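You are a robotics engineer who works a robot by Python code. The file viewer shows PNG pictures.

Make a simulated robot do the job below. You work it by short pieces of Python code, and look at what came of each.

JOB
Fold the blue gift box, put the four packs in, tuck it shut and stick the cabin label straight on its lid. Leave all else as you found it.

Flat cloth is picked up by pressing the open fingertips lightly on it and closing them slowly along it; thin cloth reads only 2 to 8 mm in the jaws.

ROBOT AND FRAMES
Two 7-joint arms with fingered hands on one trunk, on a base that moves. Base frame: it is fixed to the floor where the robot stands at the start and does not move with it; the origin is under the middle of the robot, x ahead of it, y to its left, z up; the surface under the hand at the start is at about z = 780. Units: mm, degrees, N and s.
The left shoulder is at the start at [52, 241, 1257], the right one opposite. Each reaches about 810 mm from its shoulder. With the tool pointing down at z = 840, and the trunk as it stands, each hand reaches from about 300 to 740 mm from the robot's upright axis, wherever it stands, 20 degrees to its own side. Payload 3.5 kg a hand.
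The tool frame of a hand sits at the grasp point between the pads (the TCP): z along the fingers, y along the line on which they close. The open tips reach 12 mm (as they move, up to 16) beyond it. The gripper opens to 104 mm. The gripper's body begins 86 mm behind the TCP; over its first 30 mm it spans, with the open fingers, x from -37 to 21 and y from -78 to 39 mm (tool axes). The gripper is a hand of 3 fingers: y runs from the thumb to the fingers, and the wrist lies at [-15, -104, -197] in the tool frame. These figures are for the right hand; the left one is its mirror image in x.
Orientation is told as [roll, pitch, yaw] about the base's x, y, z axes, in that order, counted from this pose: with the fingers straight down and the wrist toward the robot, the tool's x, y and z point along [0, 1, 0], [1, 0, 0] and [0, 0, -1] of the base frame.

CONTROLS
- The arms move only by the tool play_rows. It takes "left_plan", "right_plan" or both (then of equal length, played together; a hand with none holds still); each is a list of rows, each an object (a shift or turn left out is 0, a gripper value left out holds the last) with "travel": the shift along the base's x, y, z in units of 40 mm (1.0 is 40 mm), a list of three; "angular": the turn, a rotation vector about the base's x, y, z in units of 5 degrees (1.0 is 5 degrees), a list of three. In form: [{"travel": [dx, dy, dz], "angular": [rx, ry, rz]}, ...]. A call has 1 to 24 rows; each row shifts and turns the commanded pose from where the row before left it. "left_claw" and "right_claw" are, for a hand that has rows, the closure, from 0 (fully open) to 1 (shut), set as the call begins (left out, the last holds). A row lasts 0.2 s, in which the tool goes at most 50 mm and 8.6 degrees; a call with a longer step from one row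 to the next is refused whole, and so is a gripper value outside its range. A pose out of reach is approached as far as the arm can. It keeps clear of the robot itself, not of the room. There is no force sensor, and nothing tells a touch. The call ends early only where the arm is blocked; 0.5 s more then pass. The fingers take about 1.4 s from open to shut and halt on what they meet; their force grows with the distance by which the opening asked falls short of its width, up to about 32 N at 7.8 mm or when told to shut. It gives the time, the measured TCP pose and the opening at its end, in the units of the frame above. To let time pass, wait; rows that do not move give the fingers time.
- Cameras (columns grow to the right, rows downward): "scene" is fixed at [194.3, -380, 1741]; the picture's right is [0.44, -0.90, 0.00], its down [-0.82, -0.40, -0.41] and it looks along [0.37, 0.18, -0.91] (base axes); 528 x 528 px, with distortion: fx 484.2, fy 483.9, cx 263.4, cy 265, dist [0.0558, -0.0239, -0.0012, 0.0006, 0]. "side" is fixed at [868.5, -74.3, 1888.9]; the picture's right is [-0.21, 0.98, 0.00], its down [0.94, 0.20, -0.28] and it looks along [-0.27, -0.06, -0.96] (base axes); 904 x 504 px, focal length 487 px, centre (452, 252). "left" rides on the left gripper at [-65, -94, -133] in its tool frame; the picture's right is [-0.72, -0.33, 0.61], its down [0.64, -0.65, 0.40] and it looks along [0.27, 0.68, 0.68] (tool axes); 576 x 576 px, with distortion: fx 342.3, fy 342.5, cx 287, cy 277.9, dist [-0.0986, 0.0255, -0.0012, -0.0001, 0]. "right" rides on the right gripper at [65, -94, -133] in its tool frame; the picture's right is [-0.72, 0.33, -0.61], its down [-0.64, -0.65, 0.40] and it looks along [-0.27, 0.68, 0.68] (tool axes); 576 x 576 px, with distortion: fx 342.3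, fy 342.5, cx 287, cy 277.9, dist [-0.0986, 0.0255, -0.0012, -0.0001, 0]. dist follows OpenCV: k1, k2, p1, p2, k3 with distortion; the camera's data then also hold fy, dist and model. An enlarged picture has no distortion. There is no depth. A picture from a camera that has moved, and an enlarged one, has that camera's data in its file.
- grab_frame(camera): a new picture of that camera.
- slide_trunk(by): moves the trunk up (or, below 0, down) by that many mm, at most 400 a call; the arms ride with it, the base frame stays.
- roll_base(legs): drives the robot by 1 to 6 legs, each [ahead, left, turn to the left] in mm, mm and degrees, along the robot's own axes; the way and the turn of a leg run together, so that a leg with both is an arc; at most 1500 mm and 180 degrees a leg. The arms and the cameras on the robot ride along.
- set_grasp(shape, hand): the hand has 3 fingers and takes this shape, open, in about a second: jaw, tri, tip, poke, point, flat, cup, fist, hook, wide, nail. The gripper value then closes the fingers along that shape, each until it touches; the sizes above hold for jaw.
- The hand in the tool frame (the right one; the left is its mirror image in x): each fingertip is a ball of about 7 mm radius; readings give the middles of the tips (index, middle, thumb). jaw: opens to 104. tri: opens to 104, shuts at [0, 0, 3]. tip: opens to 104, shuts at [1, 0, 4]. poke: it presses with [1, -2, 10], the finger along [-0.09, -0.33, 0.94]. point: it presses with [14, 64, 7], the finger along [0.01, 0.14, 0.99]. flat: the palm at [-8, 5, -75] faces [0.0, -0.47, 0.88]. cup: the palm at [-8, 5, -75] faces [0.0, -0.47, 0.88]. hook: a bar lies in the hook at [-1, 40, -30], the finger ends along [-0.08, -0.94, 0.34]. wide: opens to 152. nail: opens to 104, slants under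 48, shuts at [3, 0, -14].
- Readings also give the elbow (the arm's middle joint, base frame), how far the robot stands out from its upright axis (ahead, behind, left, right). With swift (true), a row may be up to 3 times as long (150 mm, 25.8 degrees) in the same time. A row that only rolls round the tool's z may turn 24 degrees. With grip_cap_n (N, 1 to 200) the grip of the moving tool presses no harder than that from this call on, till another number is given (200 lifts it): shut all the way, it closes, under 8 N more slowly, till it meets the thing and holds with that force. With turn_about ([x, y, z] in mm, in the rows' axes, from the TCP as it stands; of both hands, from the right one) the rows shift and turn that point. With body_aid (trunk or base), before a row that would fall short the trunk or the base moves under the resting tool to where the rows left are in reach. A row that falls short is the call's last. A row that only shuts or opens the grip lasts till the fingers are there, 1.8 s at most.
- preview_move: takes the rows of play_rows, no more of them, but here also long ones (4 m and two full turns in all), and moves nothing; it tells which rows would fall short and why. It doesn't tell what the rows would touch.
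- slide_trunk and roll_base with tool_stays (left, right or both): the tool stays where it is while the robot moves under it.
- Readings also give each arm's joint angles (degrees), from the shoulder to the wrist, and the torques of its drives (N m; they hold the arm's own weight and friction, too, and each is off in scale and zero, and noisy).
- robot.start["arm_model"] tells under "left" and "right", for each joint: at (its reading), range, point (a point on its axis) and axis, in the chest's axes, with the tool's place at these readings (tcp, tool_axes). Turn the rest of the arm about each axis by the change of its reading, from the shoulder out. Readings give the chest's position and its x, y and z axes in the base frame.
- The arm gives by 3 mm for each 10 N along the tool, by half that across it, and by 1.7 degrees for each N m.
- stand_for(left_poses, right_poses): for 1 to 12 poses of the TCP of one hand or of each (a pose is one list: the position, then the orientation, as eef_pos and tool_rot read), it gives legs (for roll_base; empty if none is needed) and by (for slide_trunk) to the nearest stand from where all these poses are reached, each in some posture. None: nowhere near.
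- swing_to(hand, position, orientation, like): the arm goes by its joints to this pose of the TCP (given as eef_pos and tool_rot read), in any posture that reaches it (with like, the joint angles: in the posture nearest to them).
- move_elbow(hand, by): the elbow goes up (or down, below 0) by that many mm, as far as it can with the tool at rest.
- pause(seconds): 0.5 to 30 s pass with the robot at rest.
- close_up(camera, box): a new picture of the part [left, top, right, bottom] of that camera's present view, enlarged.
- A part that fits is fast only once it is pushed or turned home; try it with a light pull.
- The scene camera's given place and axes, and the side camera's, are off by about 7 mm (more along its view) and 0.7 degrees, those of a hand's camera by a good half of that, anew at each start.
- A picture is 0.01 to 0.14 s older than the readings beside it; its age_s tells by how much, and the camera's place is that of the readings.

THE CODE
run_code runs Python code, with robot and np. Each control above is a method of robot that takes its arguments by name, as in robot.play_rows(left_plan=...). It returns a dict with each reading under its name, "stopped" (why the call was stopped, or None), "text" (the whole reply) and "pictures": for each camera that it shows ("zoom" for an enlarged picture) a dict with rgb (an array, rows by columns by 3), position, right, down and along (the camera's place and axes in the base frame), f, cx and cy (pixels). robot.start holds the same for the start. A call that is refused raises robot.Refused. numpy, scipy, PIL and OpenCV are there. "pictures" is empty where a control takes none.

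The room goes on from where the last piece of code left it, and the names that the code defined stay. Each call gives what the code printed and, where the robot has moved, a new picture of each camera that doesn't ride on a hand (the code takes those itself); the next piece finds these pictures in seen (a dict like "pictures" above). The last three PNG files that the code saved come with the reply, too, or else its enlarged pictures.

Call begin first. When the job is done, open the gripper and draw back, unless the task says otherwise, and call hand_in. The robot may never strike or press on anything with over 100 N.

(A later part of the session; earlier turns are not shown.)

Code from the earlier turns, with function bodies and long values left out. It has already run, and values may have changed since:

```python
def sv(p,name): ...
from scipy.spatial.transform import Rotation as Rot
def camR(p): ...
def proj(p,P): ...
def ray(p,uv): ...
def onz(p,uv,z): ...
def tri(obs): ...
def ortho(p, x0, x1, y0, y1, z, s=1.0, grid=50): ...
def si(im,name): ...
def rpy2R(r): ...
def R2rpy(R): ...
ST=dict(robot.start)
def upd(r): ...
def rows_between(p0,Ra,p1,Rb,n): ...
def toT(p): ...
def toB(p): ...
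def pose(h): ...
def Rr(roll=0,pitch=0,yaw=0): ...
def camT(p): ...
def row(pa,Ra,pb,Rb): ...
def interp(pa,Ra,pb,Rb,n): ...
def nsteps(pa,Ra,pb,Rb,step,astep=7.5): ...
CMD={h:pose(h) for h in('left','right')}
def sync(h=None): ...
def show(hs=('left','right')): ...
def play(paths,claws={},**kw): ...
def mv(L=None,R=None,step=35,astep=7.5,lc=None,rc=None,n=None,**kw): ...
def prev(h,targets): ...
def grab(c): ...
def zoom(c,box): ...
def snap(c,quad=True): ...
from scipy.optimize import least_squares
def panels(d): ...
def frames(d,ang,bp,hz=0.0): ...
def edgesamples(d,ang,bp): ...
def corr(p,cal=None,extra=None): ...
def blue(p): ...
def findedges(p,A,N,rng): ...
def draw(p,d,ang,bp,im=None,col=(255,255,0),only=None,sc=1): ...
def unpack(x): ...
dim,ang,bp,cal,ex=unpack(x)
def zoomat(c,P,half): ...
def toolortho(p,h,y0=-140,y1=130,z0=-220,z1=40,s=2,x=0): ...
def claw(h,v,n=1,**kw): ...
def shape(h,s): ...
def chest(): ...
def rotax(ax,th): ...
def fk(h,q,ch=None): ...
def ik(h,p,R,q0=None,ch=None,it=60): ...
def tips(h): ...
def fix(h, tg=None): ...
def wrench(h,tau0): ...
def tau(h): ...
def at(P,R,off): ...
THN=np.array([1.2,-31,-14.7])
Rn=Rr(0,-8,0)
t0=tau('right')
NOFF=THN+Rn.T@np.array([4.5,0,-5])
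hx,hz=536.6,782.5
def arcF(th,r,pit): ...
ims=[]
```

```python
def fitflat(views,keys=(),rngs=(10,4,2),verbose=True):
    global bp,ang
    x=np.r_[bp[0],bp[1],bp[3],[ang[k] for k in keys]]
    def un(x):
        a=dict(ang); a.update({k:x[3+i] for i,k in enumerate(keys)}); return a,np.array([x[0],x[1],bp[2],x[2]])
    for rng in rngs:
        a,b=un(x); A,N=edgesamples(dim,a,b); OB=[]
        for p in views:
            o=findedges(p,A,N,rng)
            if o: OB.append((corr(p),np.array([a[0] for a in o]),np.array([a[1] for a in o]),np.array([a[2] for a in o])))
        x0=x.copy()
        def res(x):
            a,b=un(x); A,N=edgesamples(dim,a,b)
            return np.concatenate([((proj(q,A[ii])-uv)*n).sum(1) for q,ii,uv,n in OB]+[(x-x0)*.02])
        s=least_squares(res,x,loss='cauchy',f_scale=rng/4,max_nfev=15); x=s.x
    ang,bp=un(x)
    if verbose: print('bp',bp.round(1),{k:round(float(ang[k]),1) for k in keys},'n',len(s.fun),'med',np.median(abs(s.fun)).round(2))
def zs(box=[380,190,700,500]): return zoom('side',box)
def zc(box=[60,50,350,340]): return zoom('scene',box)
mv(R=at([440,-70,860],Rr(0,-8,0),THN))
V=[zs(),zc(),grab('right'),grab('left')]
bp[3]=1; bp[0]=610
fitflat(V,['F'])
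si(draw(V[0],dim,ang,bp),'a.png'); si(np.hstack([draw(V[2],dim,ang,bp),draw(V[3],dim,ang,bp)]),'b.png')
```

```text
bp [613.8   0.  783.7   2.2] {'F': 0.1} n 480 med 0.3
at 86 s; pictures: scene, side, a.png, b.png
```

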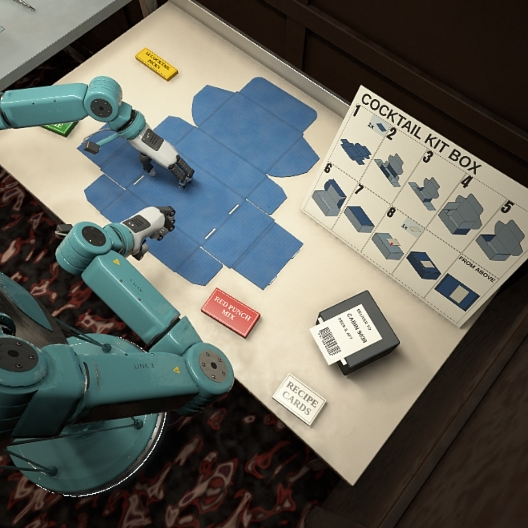

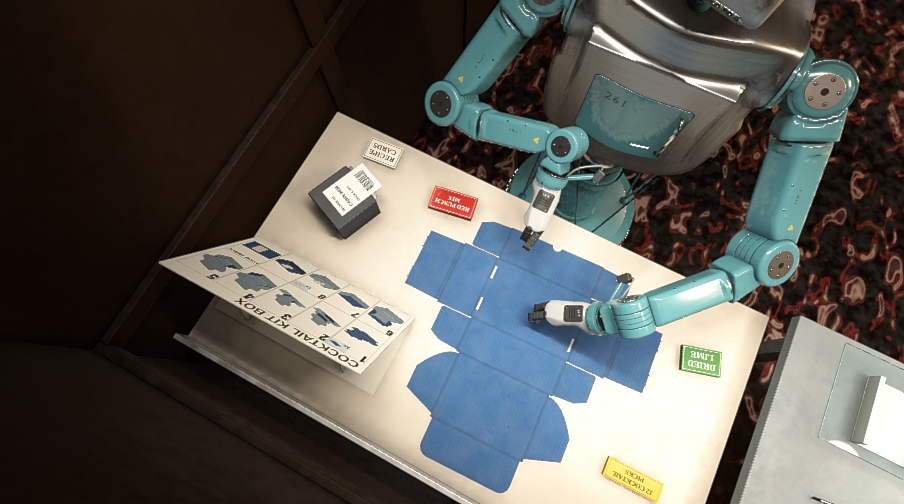

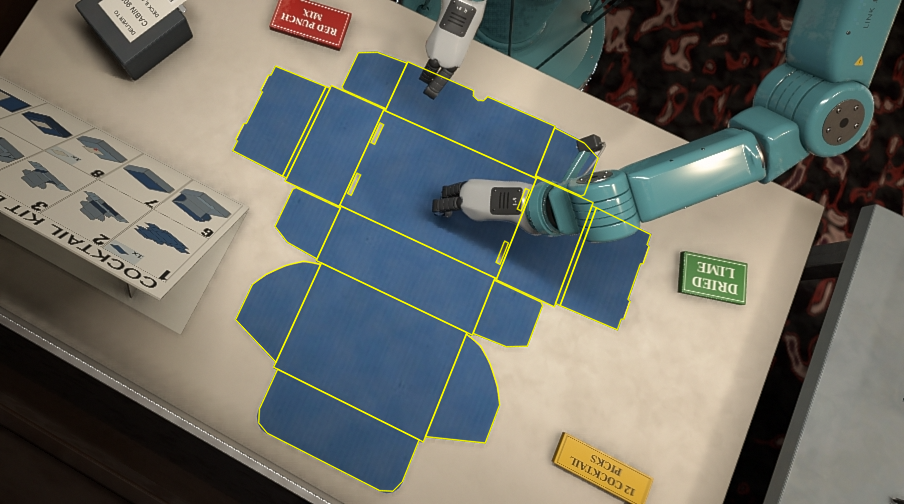

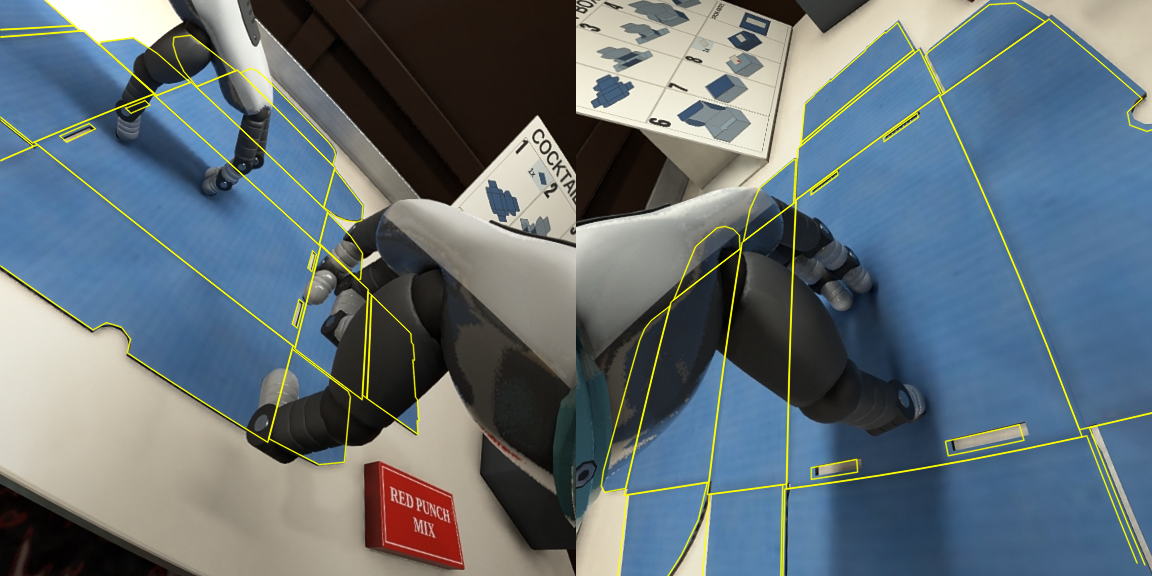

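```python
ZT=783.7
def Bx(x,y,z): return Rot.from_euler('z',bp[3],degrees=True).as_matrix()@np.array([x,y,z],float)+np.array([bp[0],bp[1],ZT])
def inB(P): return (np.array(P)-np.array([bp[0],bp[1],ZT]))@Rot.from_euler('z',bp[3],degrees=True).as_matrix()
def RB(roll=0,pitch=0,yaw=0): return Rr(roll,pitch,yaw+bp[3])
mv(L=(CMD['left'][0]+[0,0,25],None),step=15)
mv(L=(Bx(25,5,25),RB(0,0,-72)),lc=0.45,step=15)
mv(L=(Bx(25,5,14),None),step=8); tl=tau('left')
for z in(9,6,4):
    mv(L=(Bx(25,5,z),None)); print(z,inB(pose('left')[0]).round(1),wrench('left',tl).round(1),ST['left_fingertips'])
Rn=RB(0,-6,0); YY=-35
mv(R=at(Bx(-172,YY,30),Rn,THN),step=20); mv(R=at(Bx(-172,YY,9),Rn,THN),step=10); t0=tau('right')
for x,z in((-172,5),(-172,4),(-169,4),(-166,4),(-164,4),(-162,4),(-160,4)):
    mv(R=at(Bx(x,YY,z),Rn,THN)); w=wrench('right',t0); print(x,z,inB(tips('right'))[[0,2]].round(1).tolist(),w.round(1),ST['right_fingertips'][2])
    if w[0]<-12: break
sv(zoomat('right',Bx(-160,YY,5),50),'a.png')
```

```text
9 [26.3  2.8 11.8] [ 0.6 -0.5  4.5] [[-5.6, 34.7, 4.0], [10.8, 35.0, 4.0], [-0.4, -36.4, 2.8]]
6 [26.3  3.7 11.4] [-1.4  1.  10.4] [[-5.6, 34.7, 4.0], [10.8, 35.0, 4.0], [0.4, -37.6, 3.5]]
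4 [26.8  3.6 11.6] [-2.2  1.2 13.8] [[-5.6, 34.7, 4.0], [10.8, 35.0, 4.0], [0.4, -37.6, 3.5]]
-172 5 [[-109.9, -36.0, 11.1], [-169.6, -35.8, 5.8]] [-0.3 -0.5  0.7] [1.0, -30.4, -15.0]
-172 4 [[-109.6, -36.2, 10.6], [-169.2, -36.0, 5.3]] [0.3 0.6 0.9] [1.0, -30.4, -15.0]
-169 4 [[-108.9, -35.3, 10.1], [-168.6, -35.2, 4.9]] [-2.4 -1.   2.6] [1.0, -30.4, -15.0]
-166 4 [[-104.9, -35.7, 10.8], [-164.6, -35.6, 5.8]] [-4.2  0.1  2.8] [1.0, -30.4, -15.0]
-164 4 [[-104.1, -35.6, 10.3], [-165.5, -35.4, 4.5]] [-5.4  0.4  2.9] [1.1, -32.2, -14.4]
-162 4 [[-104.0, -36.1, 10.0], [-165.4, -37.6, 4.2]] [-7.9 -0.3  4.2] [-0.6, -32.2, -14.2]
-160 4 [[-101.6, -36.1, 9.3], [-161.0, -36.5, 4.4]] [-9.9 -1.3  6.1] [0.5, -30.1, -14.9]
at 98 s; pictures: scene, side, a.png
```

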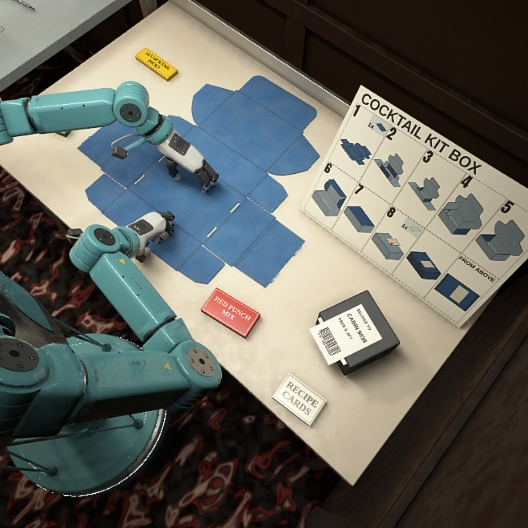

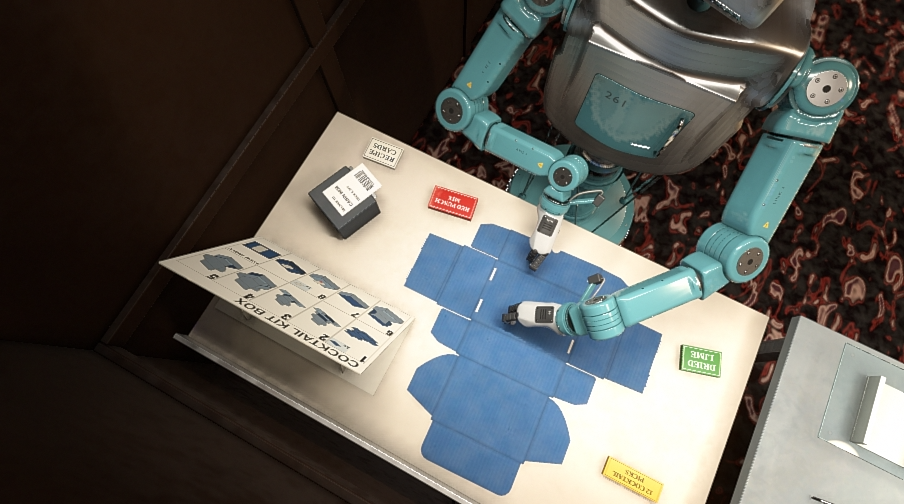

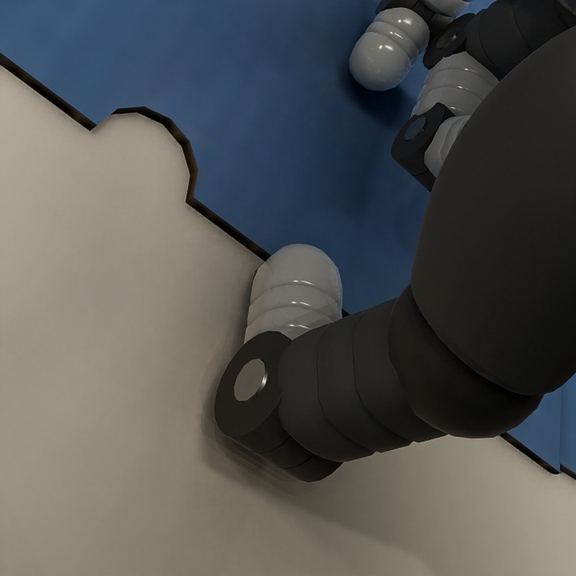

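```python
ims=[]
def arcF(th,r,pit): return at(Bx(-76.4+4-r*np.cos(np.radians(th)),YY,-1+r*np.sin(np.radians(th))),RB(0,pit,0),NOFF)
r0=160-4.5-76.4+4
for seg in([2,4,6],[9,12,15],[19,23,27],[32,37,42]):
    play({'right':[arcF(th,r0-0.08*th,-6+th*.3) for th in seg]})
    w=wrench('right',t0); print(seg,inB(tips('right')).round(1).tolist(),w.round(1),ST['right_fingertips'][2],ST['right_opening'])
    ims.append(grab('right')['rgb'])
    if np.linalg.norm(w)<2: break
si(np.hstack(ims[-3:]).astype('uint8'),'a.png')
```

```text
[2, 4, 6] [[-100.4, -36.7, 13.1], [-136.3, -46.8, 43.9], [-159.3, -36.4, 10.0]] [-5.2 -0.7 -1.1] [1.2, -29.5, -15.2] 44.5
[9, 12, 15] [[-93.7, -36.1, 27.5], [-128.1, -46.2, 59.9], [-152.7, -36.0, 27.1]] [-1.   0.  -0.7] [1.2, -29.5, -15.2] 44.6
at 100 s; pictures: scene, side, a.png
```

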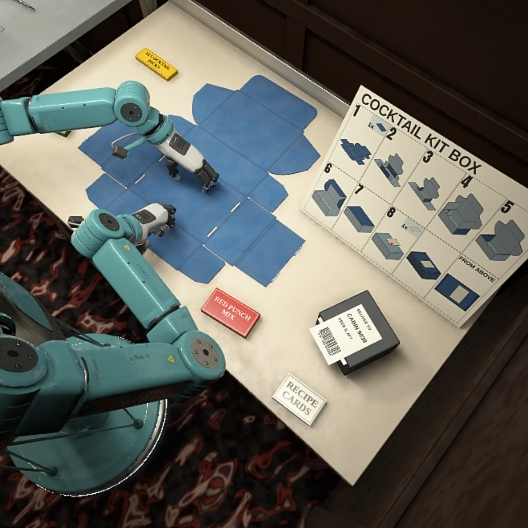

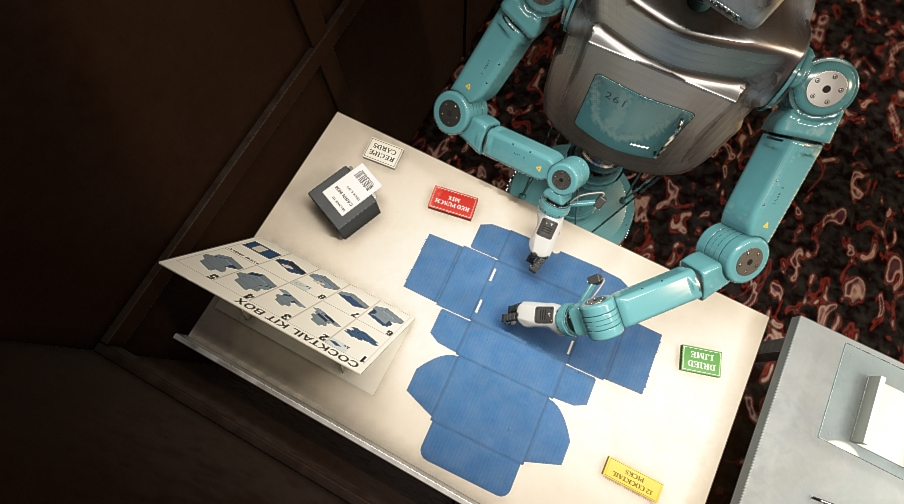

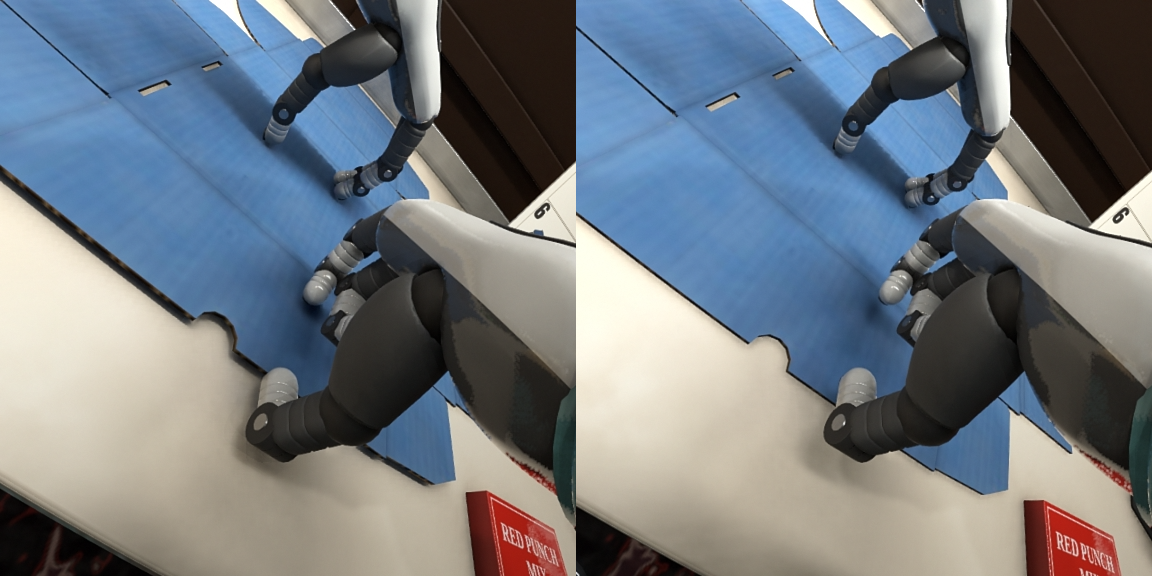

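```python
mv(L=(CMD['left'][0]+[0,0,60],None),R=(CMD['right'][0]+[0,0,60],None),step=20)
mv(L=([560,200,930],Rr(0,0,-20)),R=([470,-230,900],Rr(0,0,0)),step=25)
shape('right','jaw'); show()
def oview(p,c,half,z,s=4,grid=20): return ortho(corr(p),c[0]-half,c[0]+half,c[1]-half,c[1]+half,z,s,grid)
RED=[465,-280]
a=zoomat('side',[*RED,795],110); b=zoomat('scene',[*RED,795],110); c=grab('right')
V=[zs(),zc(),c,grab('left')]; fitflat(V)
si(np.hstack([oview(p,RED,100,797,2.5) for p in(a,b,c)]),'a.png')
sv(c,'b.png')
```

```text
left p [559.1 197.6 928.7] rpy [  0.2   0.1 -20.3] err [-0.9 -2.4 -1.3] open 55.3 q [50.6, 49.1, -42.2, 124.5, 46.8, -82.0, 35.2] el [ 307.  456. 1032.]
right p [ 475.9 -221.9  895.6] rpy [0.1 0.1 0.1] err [ 5.9  8.1 -4.4] open 97.3 q [41.2, 59.3, -49.2, 143.8, 30.2, -90.0, 67.3] el [ 258. -492. 1039.]
bp [6.195e+02 5.000e-01 7.837e+02 2.800e+00] {} n 566 med 0.33
at 105 s; pictures: scene, side, a.png, b.png
```

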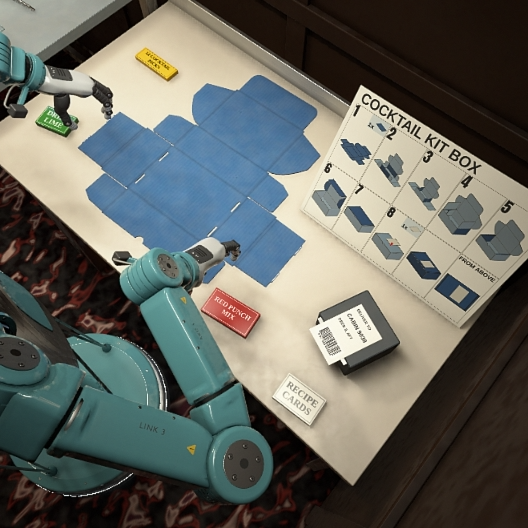

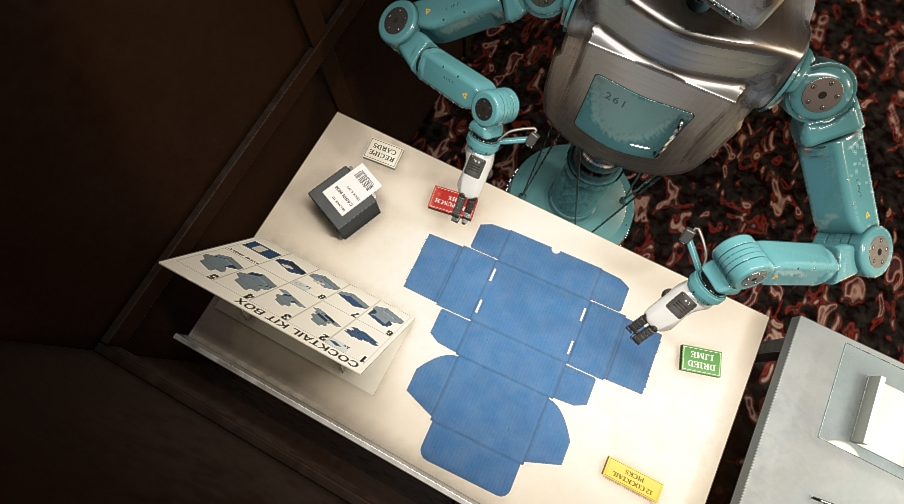

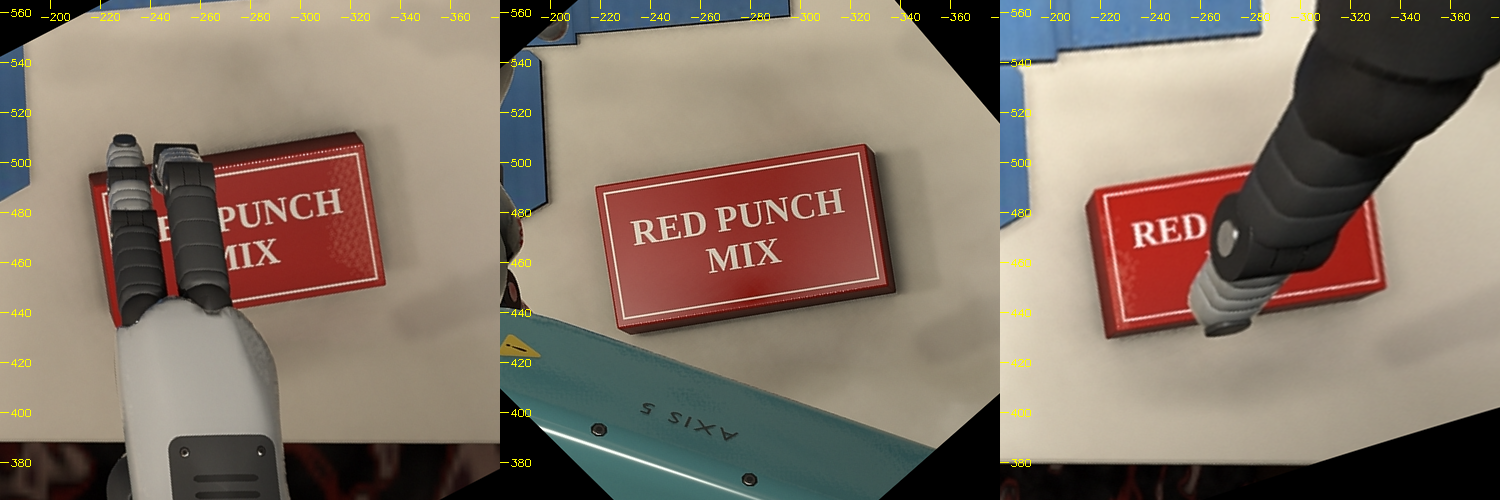

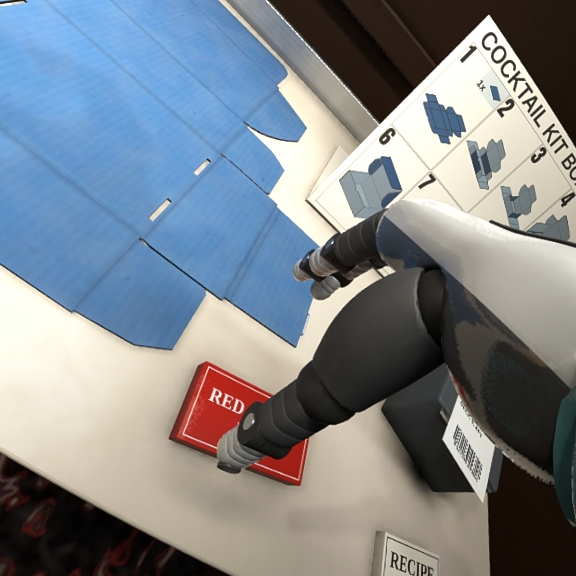

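```python
def play(paths,claws={},**kw):
    n=max(len(v) for v in paths.values())
    paths={h:list(v)+[v[-1]]*(n-len(v)) for h,v in paths.items()}
    for i in range(0,n,24):
        a={}
        for h,v in paths.items():
            pr=CMD[h]; rows=[]
            for q in v[i:i+24]: rows.append(row(pr[0],pr[1],q[0],q[1])); pr=q
            a[h+'_plan']=rows
            if h in claws and claws[h] is not None: a[h+'_claw']=float(claws[h])
        r=upd(robot.play_rows(**a,**kw))
        extra=[l for l in r['text'].split('\n') if any(w in l for w in('short','reach','limit'))]
        if r['stopped'] or extra:
            print('NOTE',extra); sync(); raise RuntimeError('move stopped')
        for h,v in paths.items(): CMD[h]=(np.array(v[i:i+24][-1][0],float),v[i:i+24][-1][1])
    return True
def trunk(by,**kw):
    r=upd(robot.slide_trunk(by=by,**kw)); sync(); print('chest',chest()[0].round(0),r['stopped'])
trunk(70)
Rg=Rr(0,0,9)
print(prev('right',[([470.5,-275.5,850],Rg),([470.5,-275.5,794],Rg),([470.5,-275.5,860],Rg),([690,-368,860],Rr()),([690,-368,794],Rr())]))
mv(R=([470.5,-277,850],Rg),rc=0.15,step=25); show(['right'])
mv(R=([470.5,-277,795],Rg),step=15); show(['right'])
sv(grab('right'),'a.png')
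```

```text
chest [ 1.120e+02 -1.000e+00  1.249e+03] None
every row is in reach
right fingertips at the last pose, as now bent (base frame): [[684.0, -326.0, 792.0], [684.0, -343.0, 792.0], [573.0, -302.0, 794.0]]
right p [ 468.6 -278.9  851.7] rpy [-0.3 -0.1  9. ] err [-1.9 -1.9  1.7] open 88.4 q [4.0, 57.4, -27.4, 126.0, 23.5, -59.8, 41.8] el [ 151. -487. 1073.]
right p [ 469.2 -276.8  795.4] rpy [-0.2  0.1  8.8] err [-1.3  0.2  0.4] open 88.4 q [2.3, 52.1, -30.4, 116.9, 18.0, -52.7, 40.0] el [ 146. -471. 1053.]
at 110 s; pictures: scene, side, a.png
```

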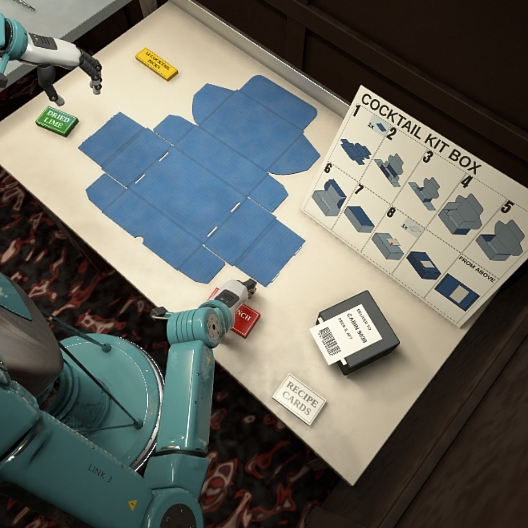

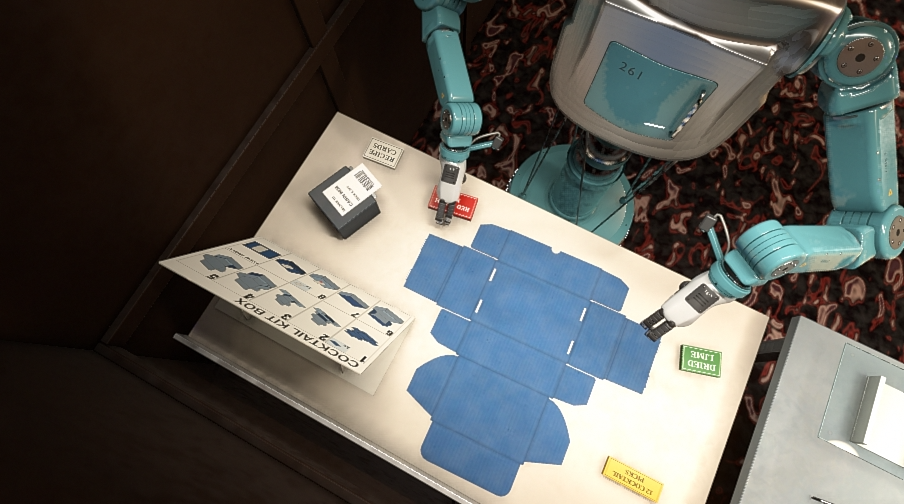

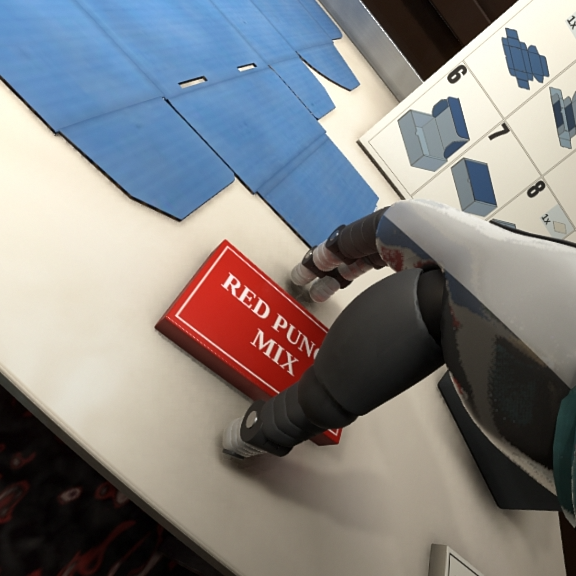

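```python
mv(R=([470.5,-277,793.5],Rg))
claw('right',1,grip_cap_n=10); print(ST['right_opening'],ST['right_fingertips'])
mv(R=([470.5,-277,840],Rg),step=10); print(ST['right_opening'])
sv(grab('right'),'a.png')
```

```text
53.0 [[6.5, 32.1, 3.6], [-10.5, 33.3, 4.1], [0.5, -36.7, 2.6]]
52.2
at 114 s; pictures: scene, side, a.png
```

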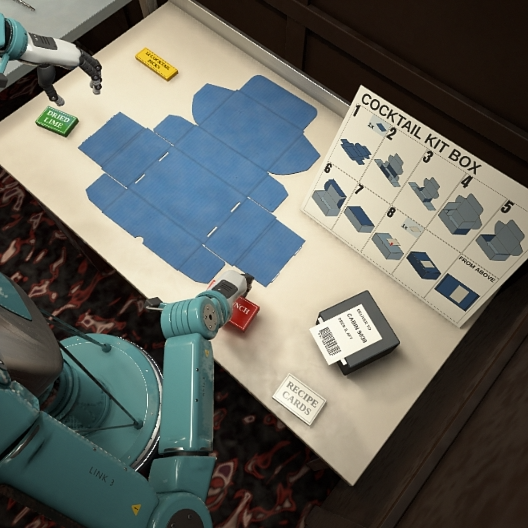

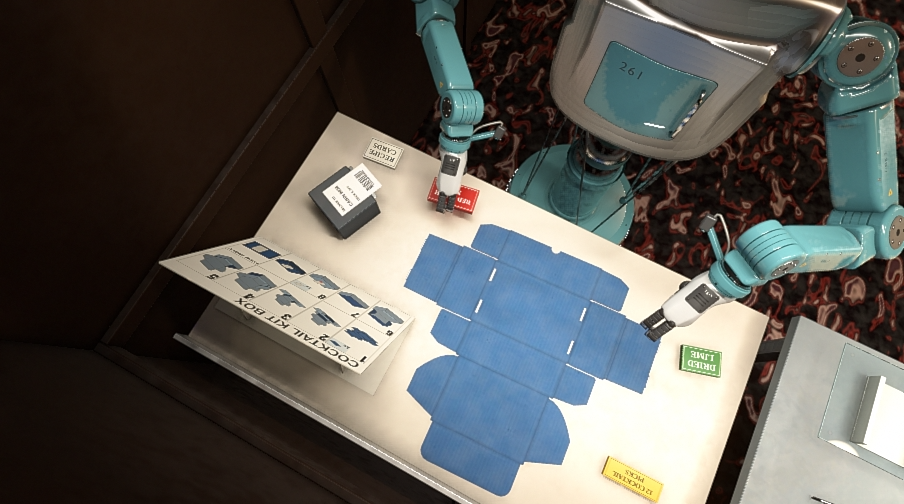

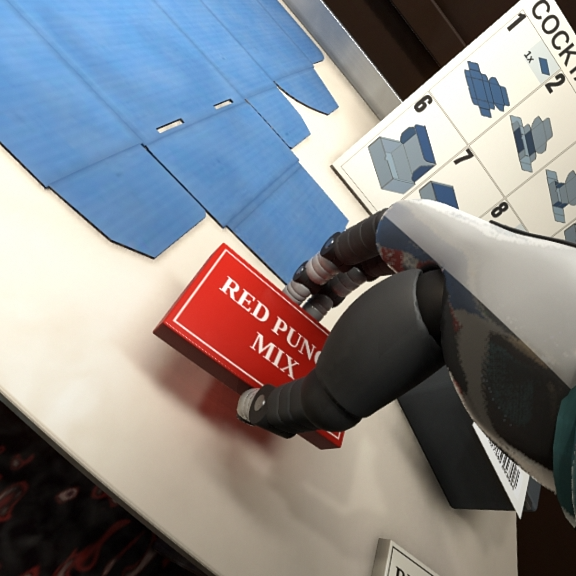

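```python
mv(R=([660,-290,840],Rr(0,0,4)),step=22)
mv(R=([685,-368,835],Rr(0,0,0)),step=18)
mv(R=([685,-368,800],None),step=12)
mv(R=([685,-368,793.5],None),step=4); show(['right'])
claw('right',0.25,grip_cap_n=200)
mv(R=([675,-368,880],None),step=15)
mv(R=([560,-250,900],None),step=25); show(['right'])
```

```text
right p [ 684.8 -366.9  795.7] rpy [-0.  -0.1 -0.1] err [-0.2  1.1  2.2] open 52.0 q [41.8, 32.9, -32.7, 58.2, 39.1, -45.6, 8.2] el [ 306. -392. 1050.]
right p [ 558.6 -251.7  903.9] rpy [ 0.1 -0.1 -0.1] err [-1.4 -1.7  3.9] open 81.3 q [26.9, 43.2, -32.1, 116.3, 25.0, -78.0, 41.9] el [ 236. -436. 1041.]
at 124 s; pictures: scene, side
```

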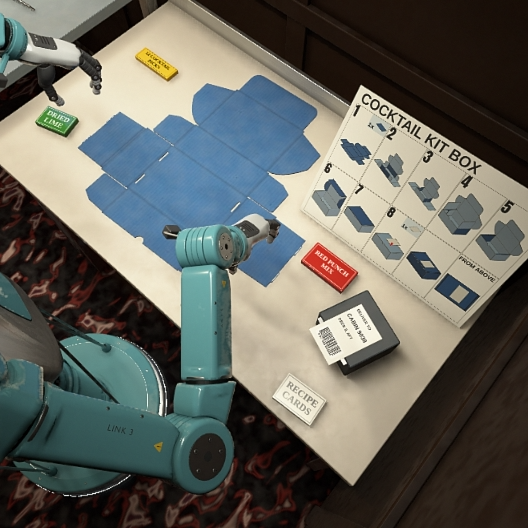

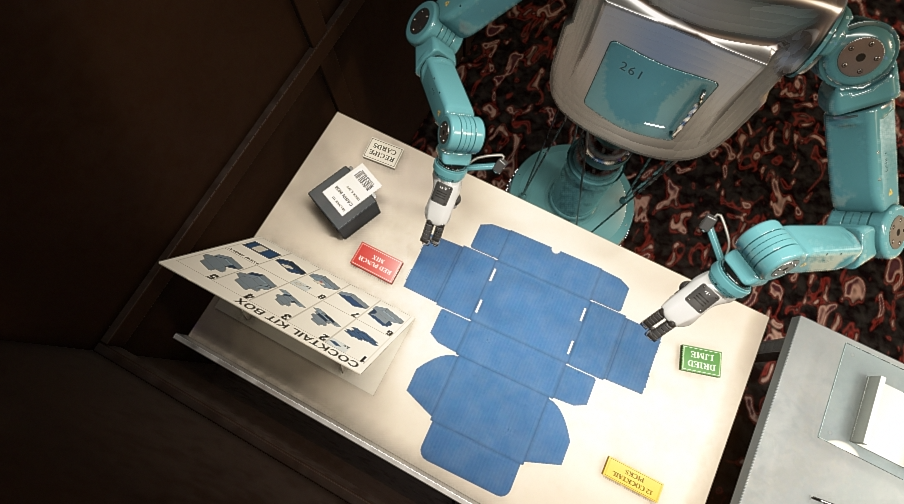

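```python
mv(L=(Bx(20,85,60),Rr(0,0,-25)),R=(Bx(20,-85,60),Rr(0,0,25)),lc=.5,rc=.5,step=25)
mv(L=(Bx(20,85,15),None),R=(Bx(20,-85,15),None),step=10); tl=tau('left'); t0=tau('right')
mv(L=(Bx(20,85,9),None),R=(Bx(20,-85,9),None),step=3)
print(wrench('left',tl),wrench('right',t0)); show()
pl,pr_=CMD['left'][0],CMD['right'][0]
mv(L=(pl+[-38,0,0],None),R=(pr_+[-42,0,0],None),step=6); show()
b0=bp.copy(); bp[0]-=38; bp[3]=1.5
V=[zs(),zc([50,60,340,350])]; fitflat(V,rngs=(20,10,4,2)); si(draw(V[0],dim,ang,bp),'a.png')
```

```text
[0.51951787 0.20914767 2.45767732] [-0.47840001 -0.33535957  1.72540346]
left p [633.8  87.7 795.2] rpy [ -0.1  -0.1 -24.9] err [-1.6  1.4  2.5] open 51.9 q [42.2, 17.2, -51.6, 74.4, 27.0, -52.7, 18.7] el [ 319.  307. 1023.]
right p [644.2 -83.9 796. ] rpy [-0.3 -0.3 24.8] err [ 0.6 -0.5  3.3] open 51.0 q [42.4, 15.2, -49.3, 71.6, 26.2, -52.7, 16.5] el [ 323. -297. 1019.]
left p [598.4  87.  795.4] rpy [ -0.1  -0.1 -24.9] err [1.  0.7 2.7] open 51.9 q [36.9, 20.6, -51.4, 84.9, 22.9, -56.3, 23.2] el [ 297.  327. 1011.]
right p [601.3 -83.1 793.9] rpy [-0.3 -0.4 24.8] err [-0.3  0.3  1.2] open 52.4 q [36.0, 19.1, -49.2, 84.2, 21.6, -56.9, 21.7] el [ 297. -316. 1006.]
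bp [571.1  -2.4 783.7   3.7] {} n 48 med 0.28
at 130 s; pictures: scene, side, a.png
```

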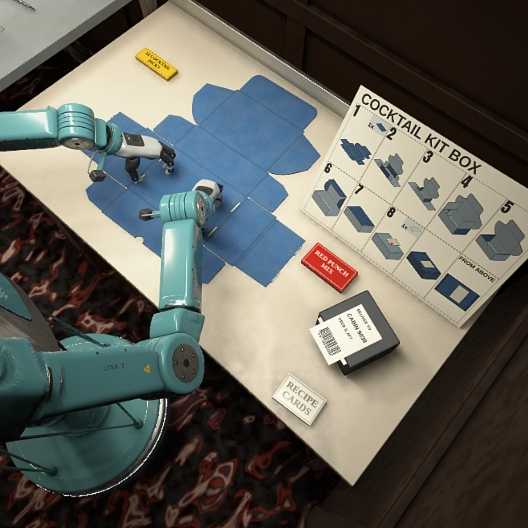

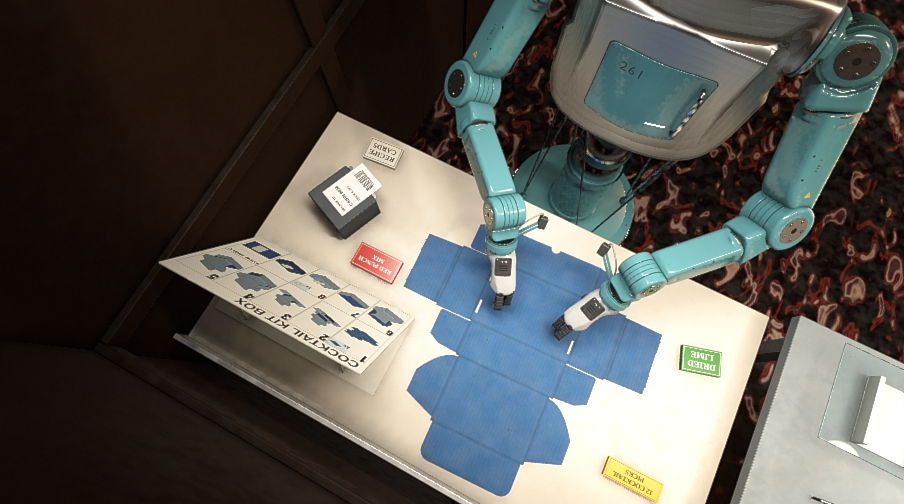

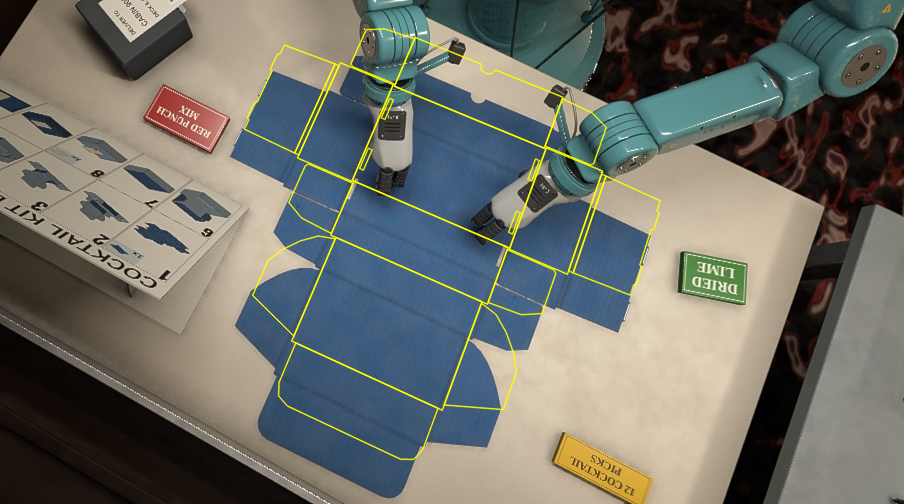

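```python
bp=b0.copy()
mv(L=(Bx(0,80,30),Rr(0,0,-25)),R=(Bx(0,-80,30),Rr(0,0,25)),step=15)
mv(L=(Bx(0,80,15),None),R=(Bx(0,-80,15),None),lc=0,rc=0,step=4); tl=tau('left'); t0=tau('right')
mv(L=(Bx(0,80,8),None),R=(Bx(0,-80,8),None),step=3)
print(wrench('left',tl),wrench('right',t0)); show()
pl,pr_=CMD['left'][0],CMD['right'][0]
mv(L=(pl+[-28,0,0],None),R=(pr_+[-32,0,0],None),step=6); show();print(wrench('left',tl),wrench('right',t0))
V=[zs(),zc([50,60,340,350])]; si(draw(V[0],dim,ang,bp),'a.png')
```

```text
[-0.80882318  0.86535466  4.53545437] [1.96194744 1.25342048 0.38420802]
left p [616.   81.9 794.9] rpy [  0.   -0.4 -24.9] err [0.4 1.5 3.2] open 101.2 q [39.2, 18.2, -51.2, 79.6, 23.9, -54.6, 21.2] el [ 308.  316. 1011.]
right p [624.1 -79.9 794.4] rpy [-0.3 -0.4 24.7] err [ 0.8 -0.5  2.7] open 102.9 q [39.8, 17.1, -50.4, 77.7, 23.6, -54.4, 20.3] el [ 314. -307. 1013.]
left p [588.6  80.3 793.1] rpy [  0.   -0.6 -24.9] err [ 1.  -0.1  1.4] open 101.7 q [36.1, 21.2, -52.6, 87.2, 21.2, -56.6, 25.6] el [ 293.  331. 1008.]
right p [591.  -79.3 793.7] rpy [-0.4 -0.5 24.8] err [-0.4  0.1  2. ] open 102.9 q [35.1, 19.9, -50.3, 86.7, 20.0, -57.6, 24.0] el [ 295. -323. 1002.]
[ 3.06990553 -0.92502046  4.05668857] [3.66296254 1.10195077 1.25405816]
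at 135 s; pictures: scene, side, a.png
```

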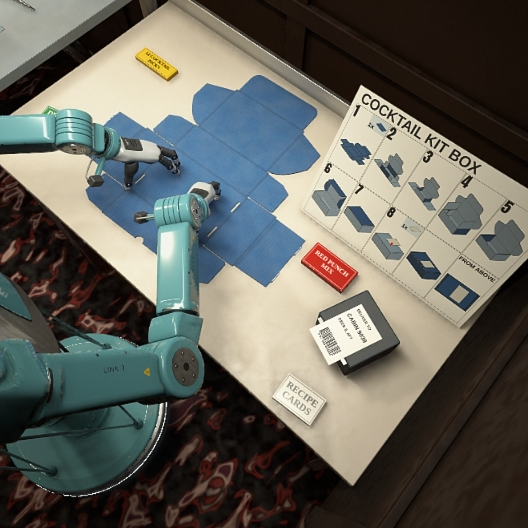

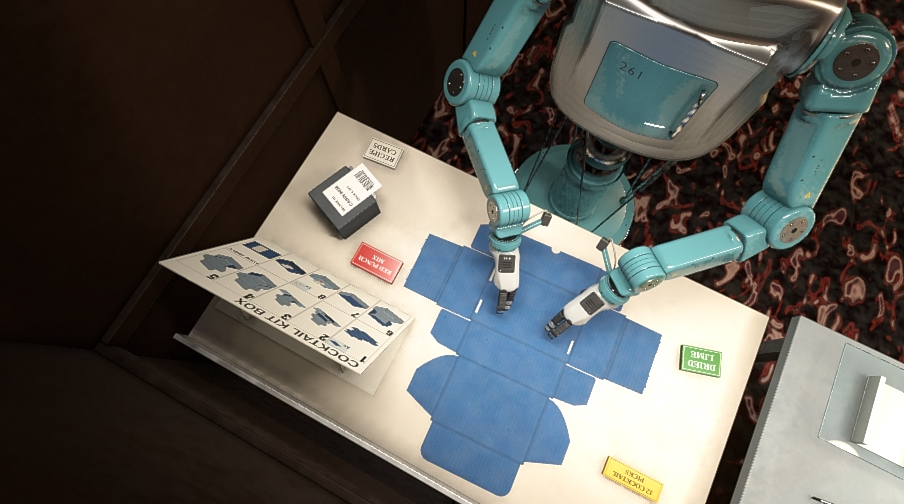

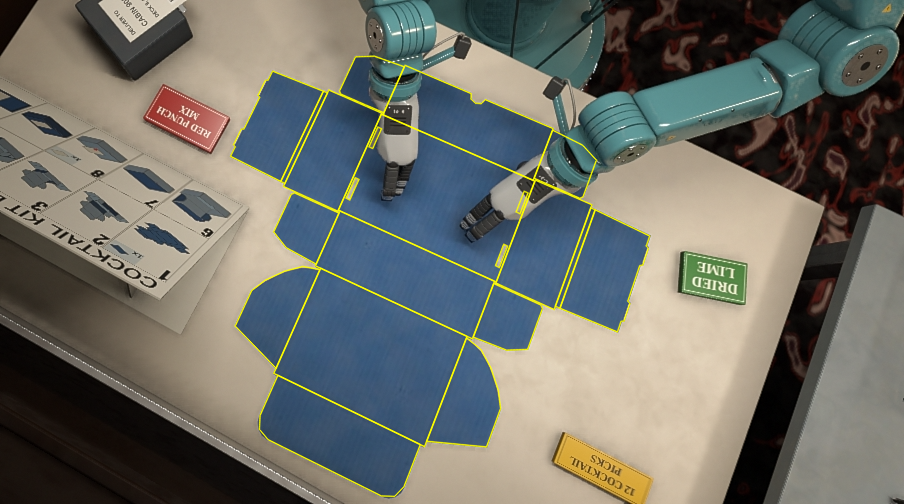

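```python
mv(L=(Bx(0,110,150),None),R=(Bx(0,-110,150),None),lc=1,rc=1,step=25)
trunk(-100)
THJ=np.array([0.5,-7.1,3.5])
Rl,Rr_=RB(0,-12,-8),RB(0,-12,8)
print(prev('left',[at(Bx(170,163,8),Rl,THJ)]));print(prev('right',[at(Bx(170,-163,8),Rr_,THJ)]))
mv(L=at(Bx(170,163,40),Rl,THJ),R=at(Bx(170,-163,40),Rr_,THJ),step=22); show()
mv(L=at(Bx(170,163,12),Rl,THJ),R=at(Bx(170,-163,12),Rr_,THJ),step=10); tl=tau('left'); t0=tau('right')
print(inB(tips('left')).round(1),inB(tips('right')).round(1))
si(np.hstack([grab('left')['rgb'],grab('right')['rgb']]).astype('uint8'),'a.png')
```

```text
chest [ 140.   -0. 1148.] None
every row is in reach
left fingertips at the last pose, as now bent (base frame): [[866.0, 170.0, 792.0], [872.0, 186.0, 792.0], [857.0, 180.0, 790.0]]
every row is in reach
right fingertips at the last pose, as now bent (base frame): [[853.0, -137.0, 803.0], [800.0, -150.0, 792.0], [775.0, -138.0, 788.0]]
left p [788.3 170.9 827.3] rpy [ -0.1 -11.8  -5.5] err [ 0.8  0.4 -1.3] open 0.0 q [56.4, 14.3, -33.4, 69.0, 16.6, -57.4, 22.3] el [392. 300. 960.]
right p [ 805.  -152.9  828.7] rpy [  0.  -11.8  11. ] err [1.6 0.6 0.1] open 20.9 q [60.1, 11.5, -32.8, 60.7, 22.0, -53.2, 13.4] el [ 404. -283.  973.]
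[[175.9 156.3  13.4]
 [181.6 174.5  13.8]
 [176.7 166.   16.2]] [[ 203.4 -152.3   15.9]
 [ 174.  -171.6   16.8]
 [ 197.9 -154.5   29.2]]
at 143 s; pictures: scene, side, a.png
```

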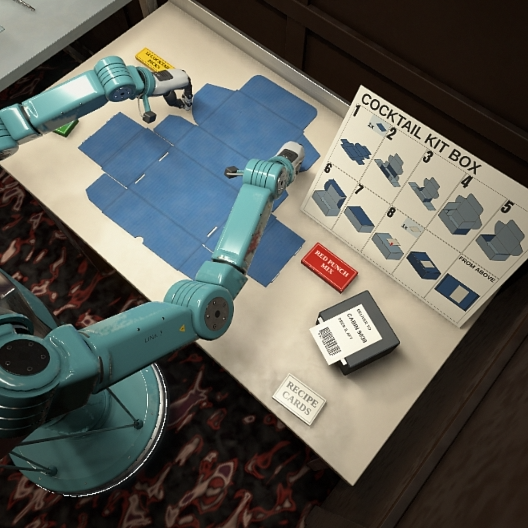

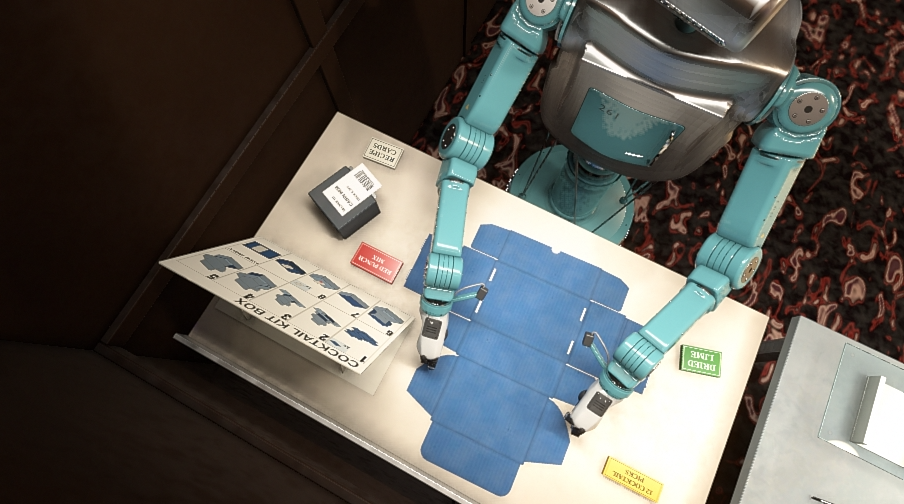

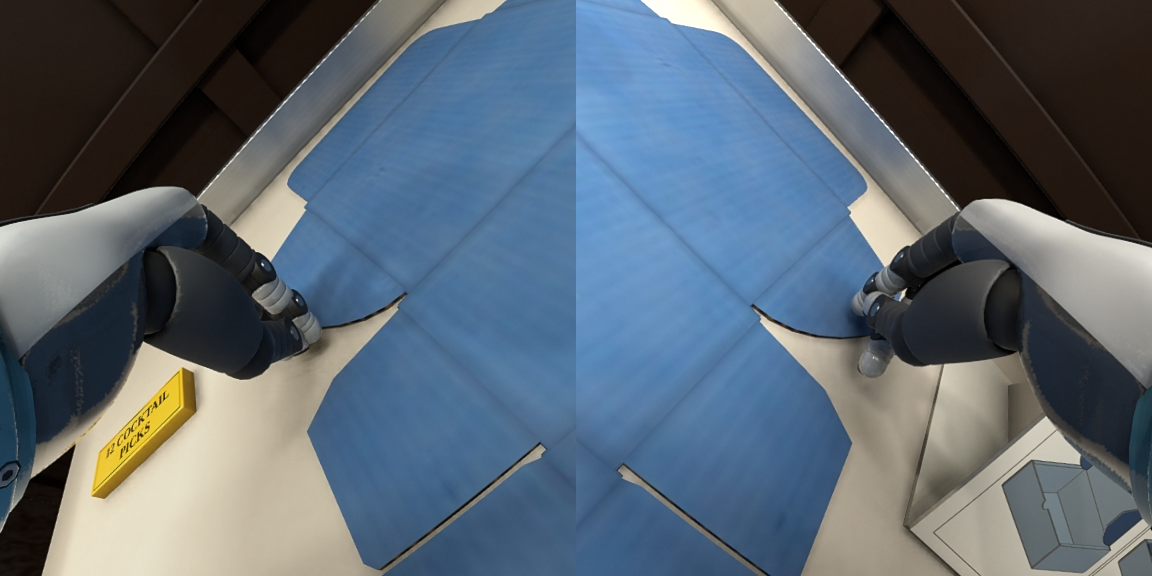

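```python
mv(L=at(Bx(170,163,35),Rl,THJ),R=at(Bx(170,-163,35),Rr_,THJ),step=12)
play({'left':[CMD['left']],'right':[CMD['right']]},{'left':.6,'right':.6})
play({'left':[CMD['left']],'right':[CMD['right']]},{'left':.93,'right':.93})
print(ST['left_fingertips'],ST['right_fingertips'])
THJ=np.array([0,-10.5,3.5])
mv(L=at(Bx(168,163,12),Rl,THJ),R=at(Bx(168,-163,12),Rr_,THJ),step=10); tl=tau('left'); t0=tau('right')
for z in(7,5,4):
    mv(L=at(Bx(168,163,z),Rl,THJ),R=at(Bx(168,-163,z),Rr_,THJ))
    print(z,inB(tips('left'))[2].round(1),inB(tips('right'))[2].round(1),wrench('left',tl).round(1),wrench('right',t0).round(1))
```

```text
[[-5.6, 10.1, 4.4], [10.6, 10.6, 3.6], [-0.6, -11.2, 3.1]] [[6.2, 9.6, 4.3], [-10.4, 10.3, 4.0], [-0.3, -11.7, 1.7]]
7 [168.8 161.1   7.1] [ 167.8 -161.4    6.2] [ 1.9 -1.1 -1.4] [ 1.2  0.3 -0.6]
5 [168.  161.6   6.2] [ 166.9 -163.4    5.4] [0.6 0.3 1.8] [0.3 0.  0. ]
4 [167.8 161.5   6.1] [ 167.9 -164.3    5.8] [-1.1  0.1  3.4] [1.4 0.4 1.5]
at 149 s; pictures: scene, side
```

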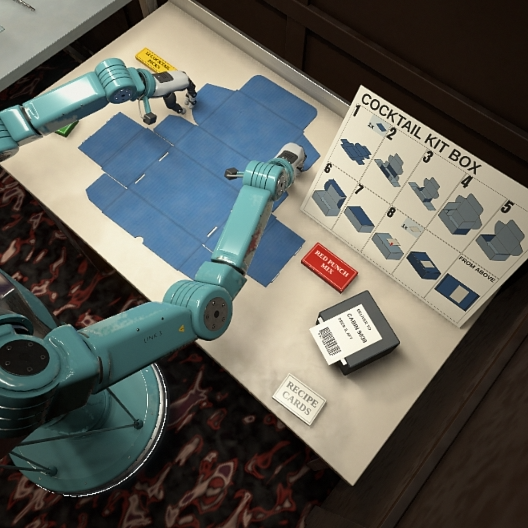

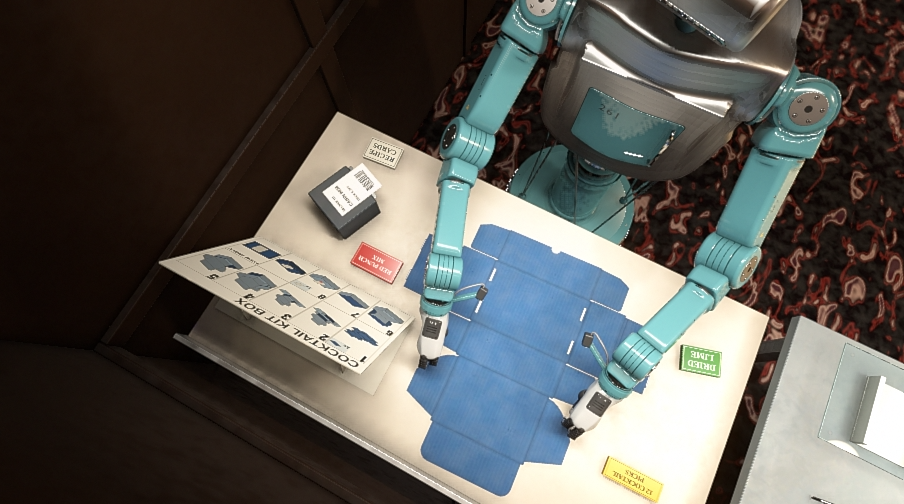

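```python
mv(L=at([735,167,788.7],Rl,THJ),R=at([740,-159,788.7],Rr_,THJ),step=6)
print(wrench('left',tl).round(1),wrench('right',t0).round(1))
sv(zs(),'a.png')
```

```text
[ 3.2 -1.2  3.5] [4.6 2.2 2. ]
at 151 s; pictures: scene, side, a.png
```

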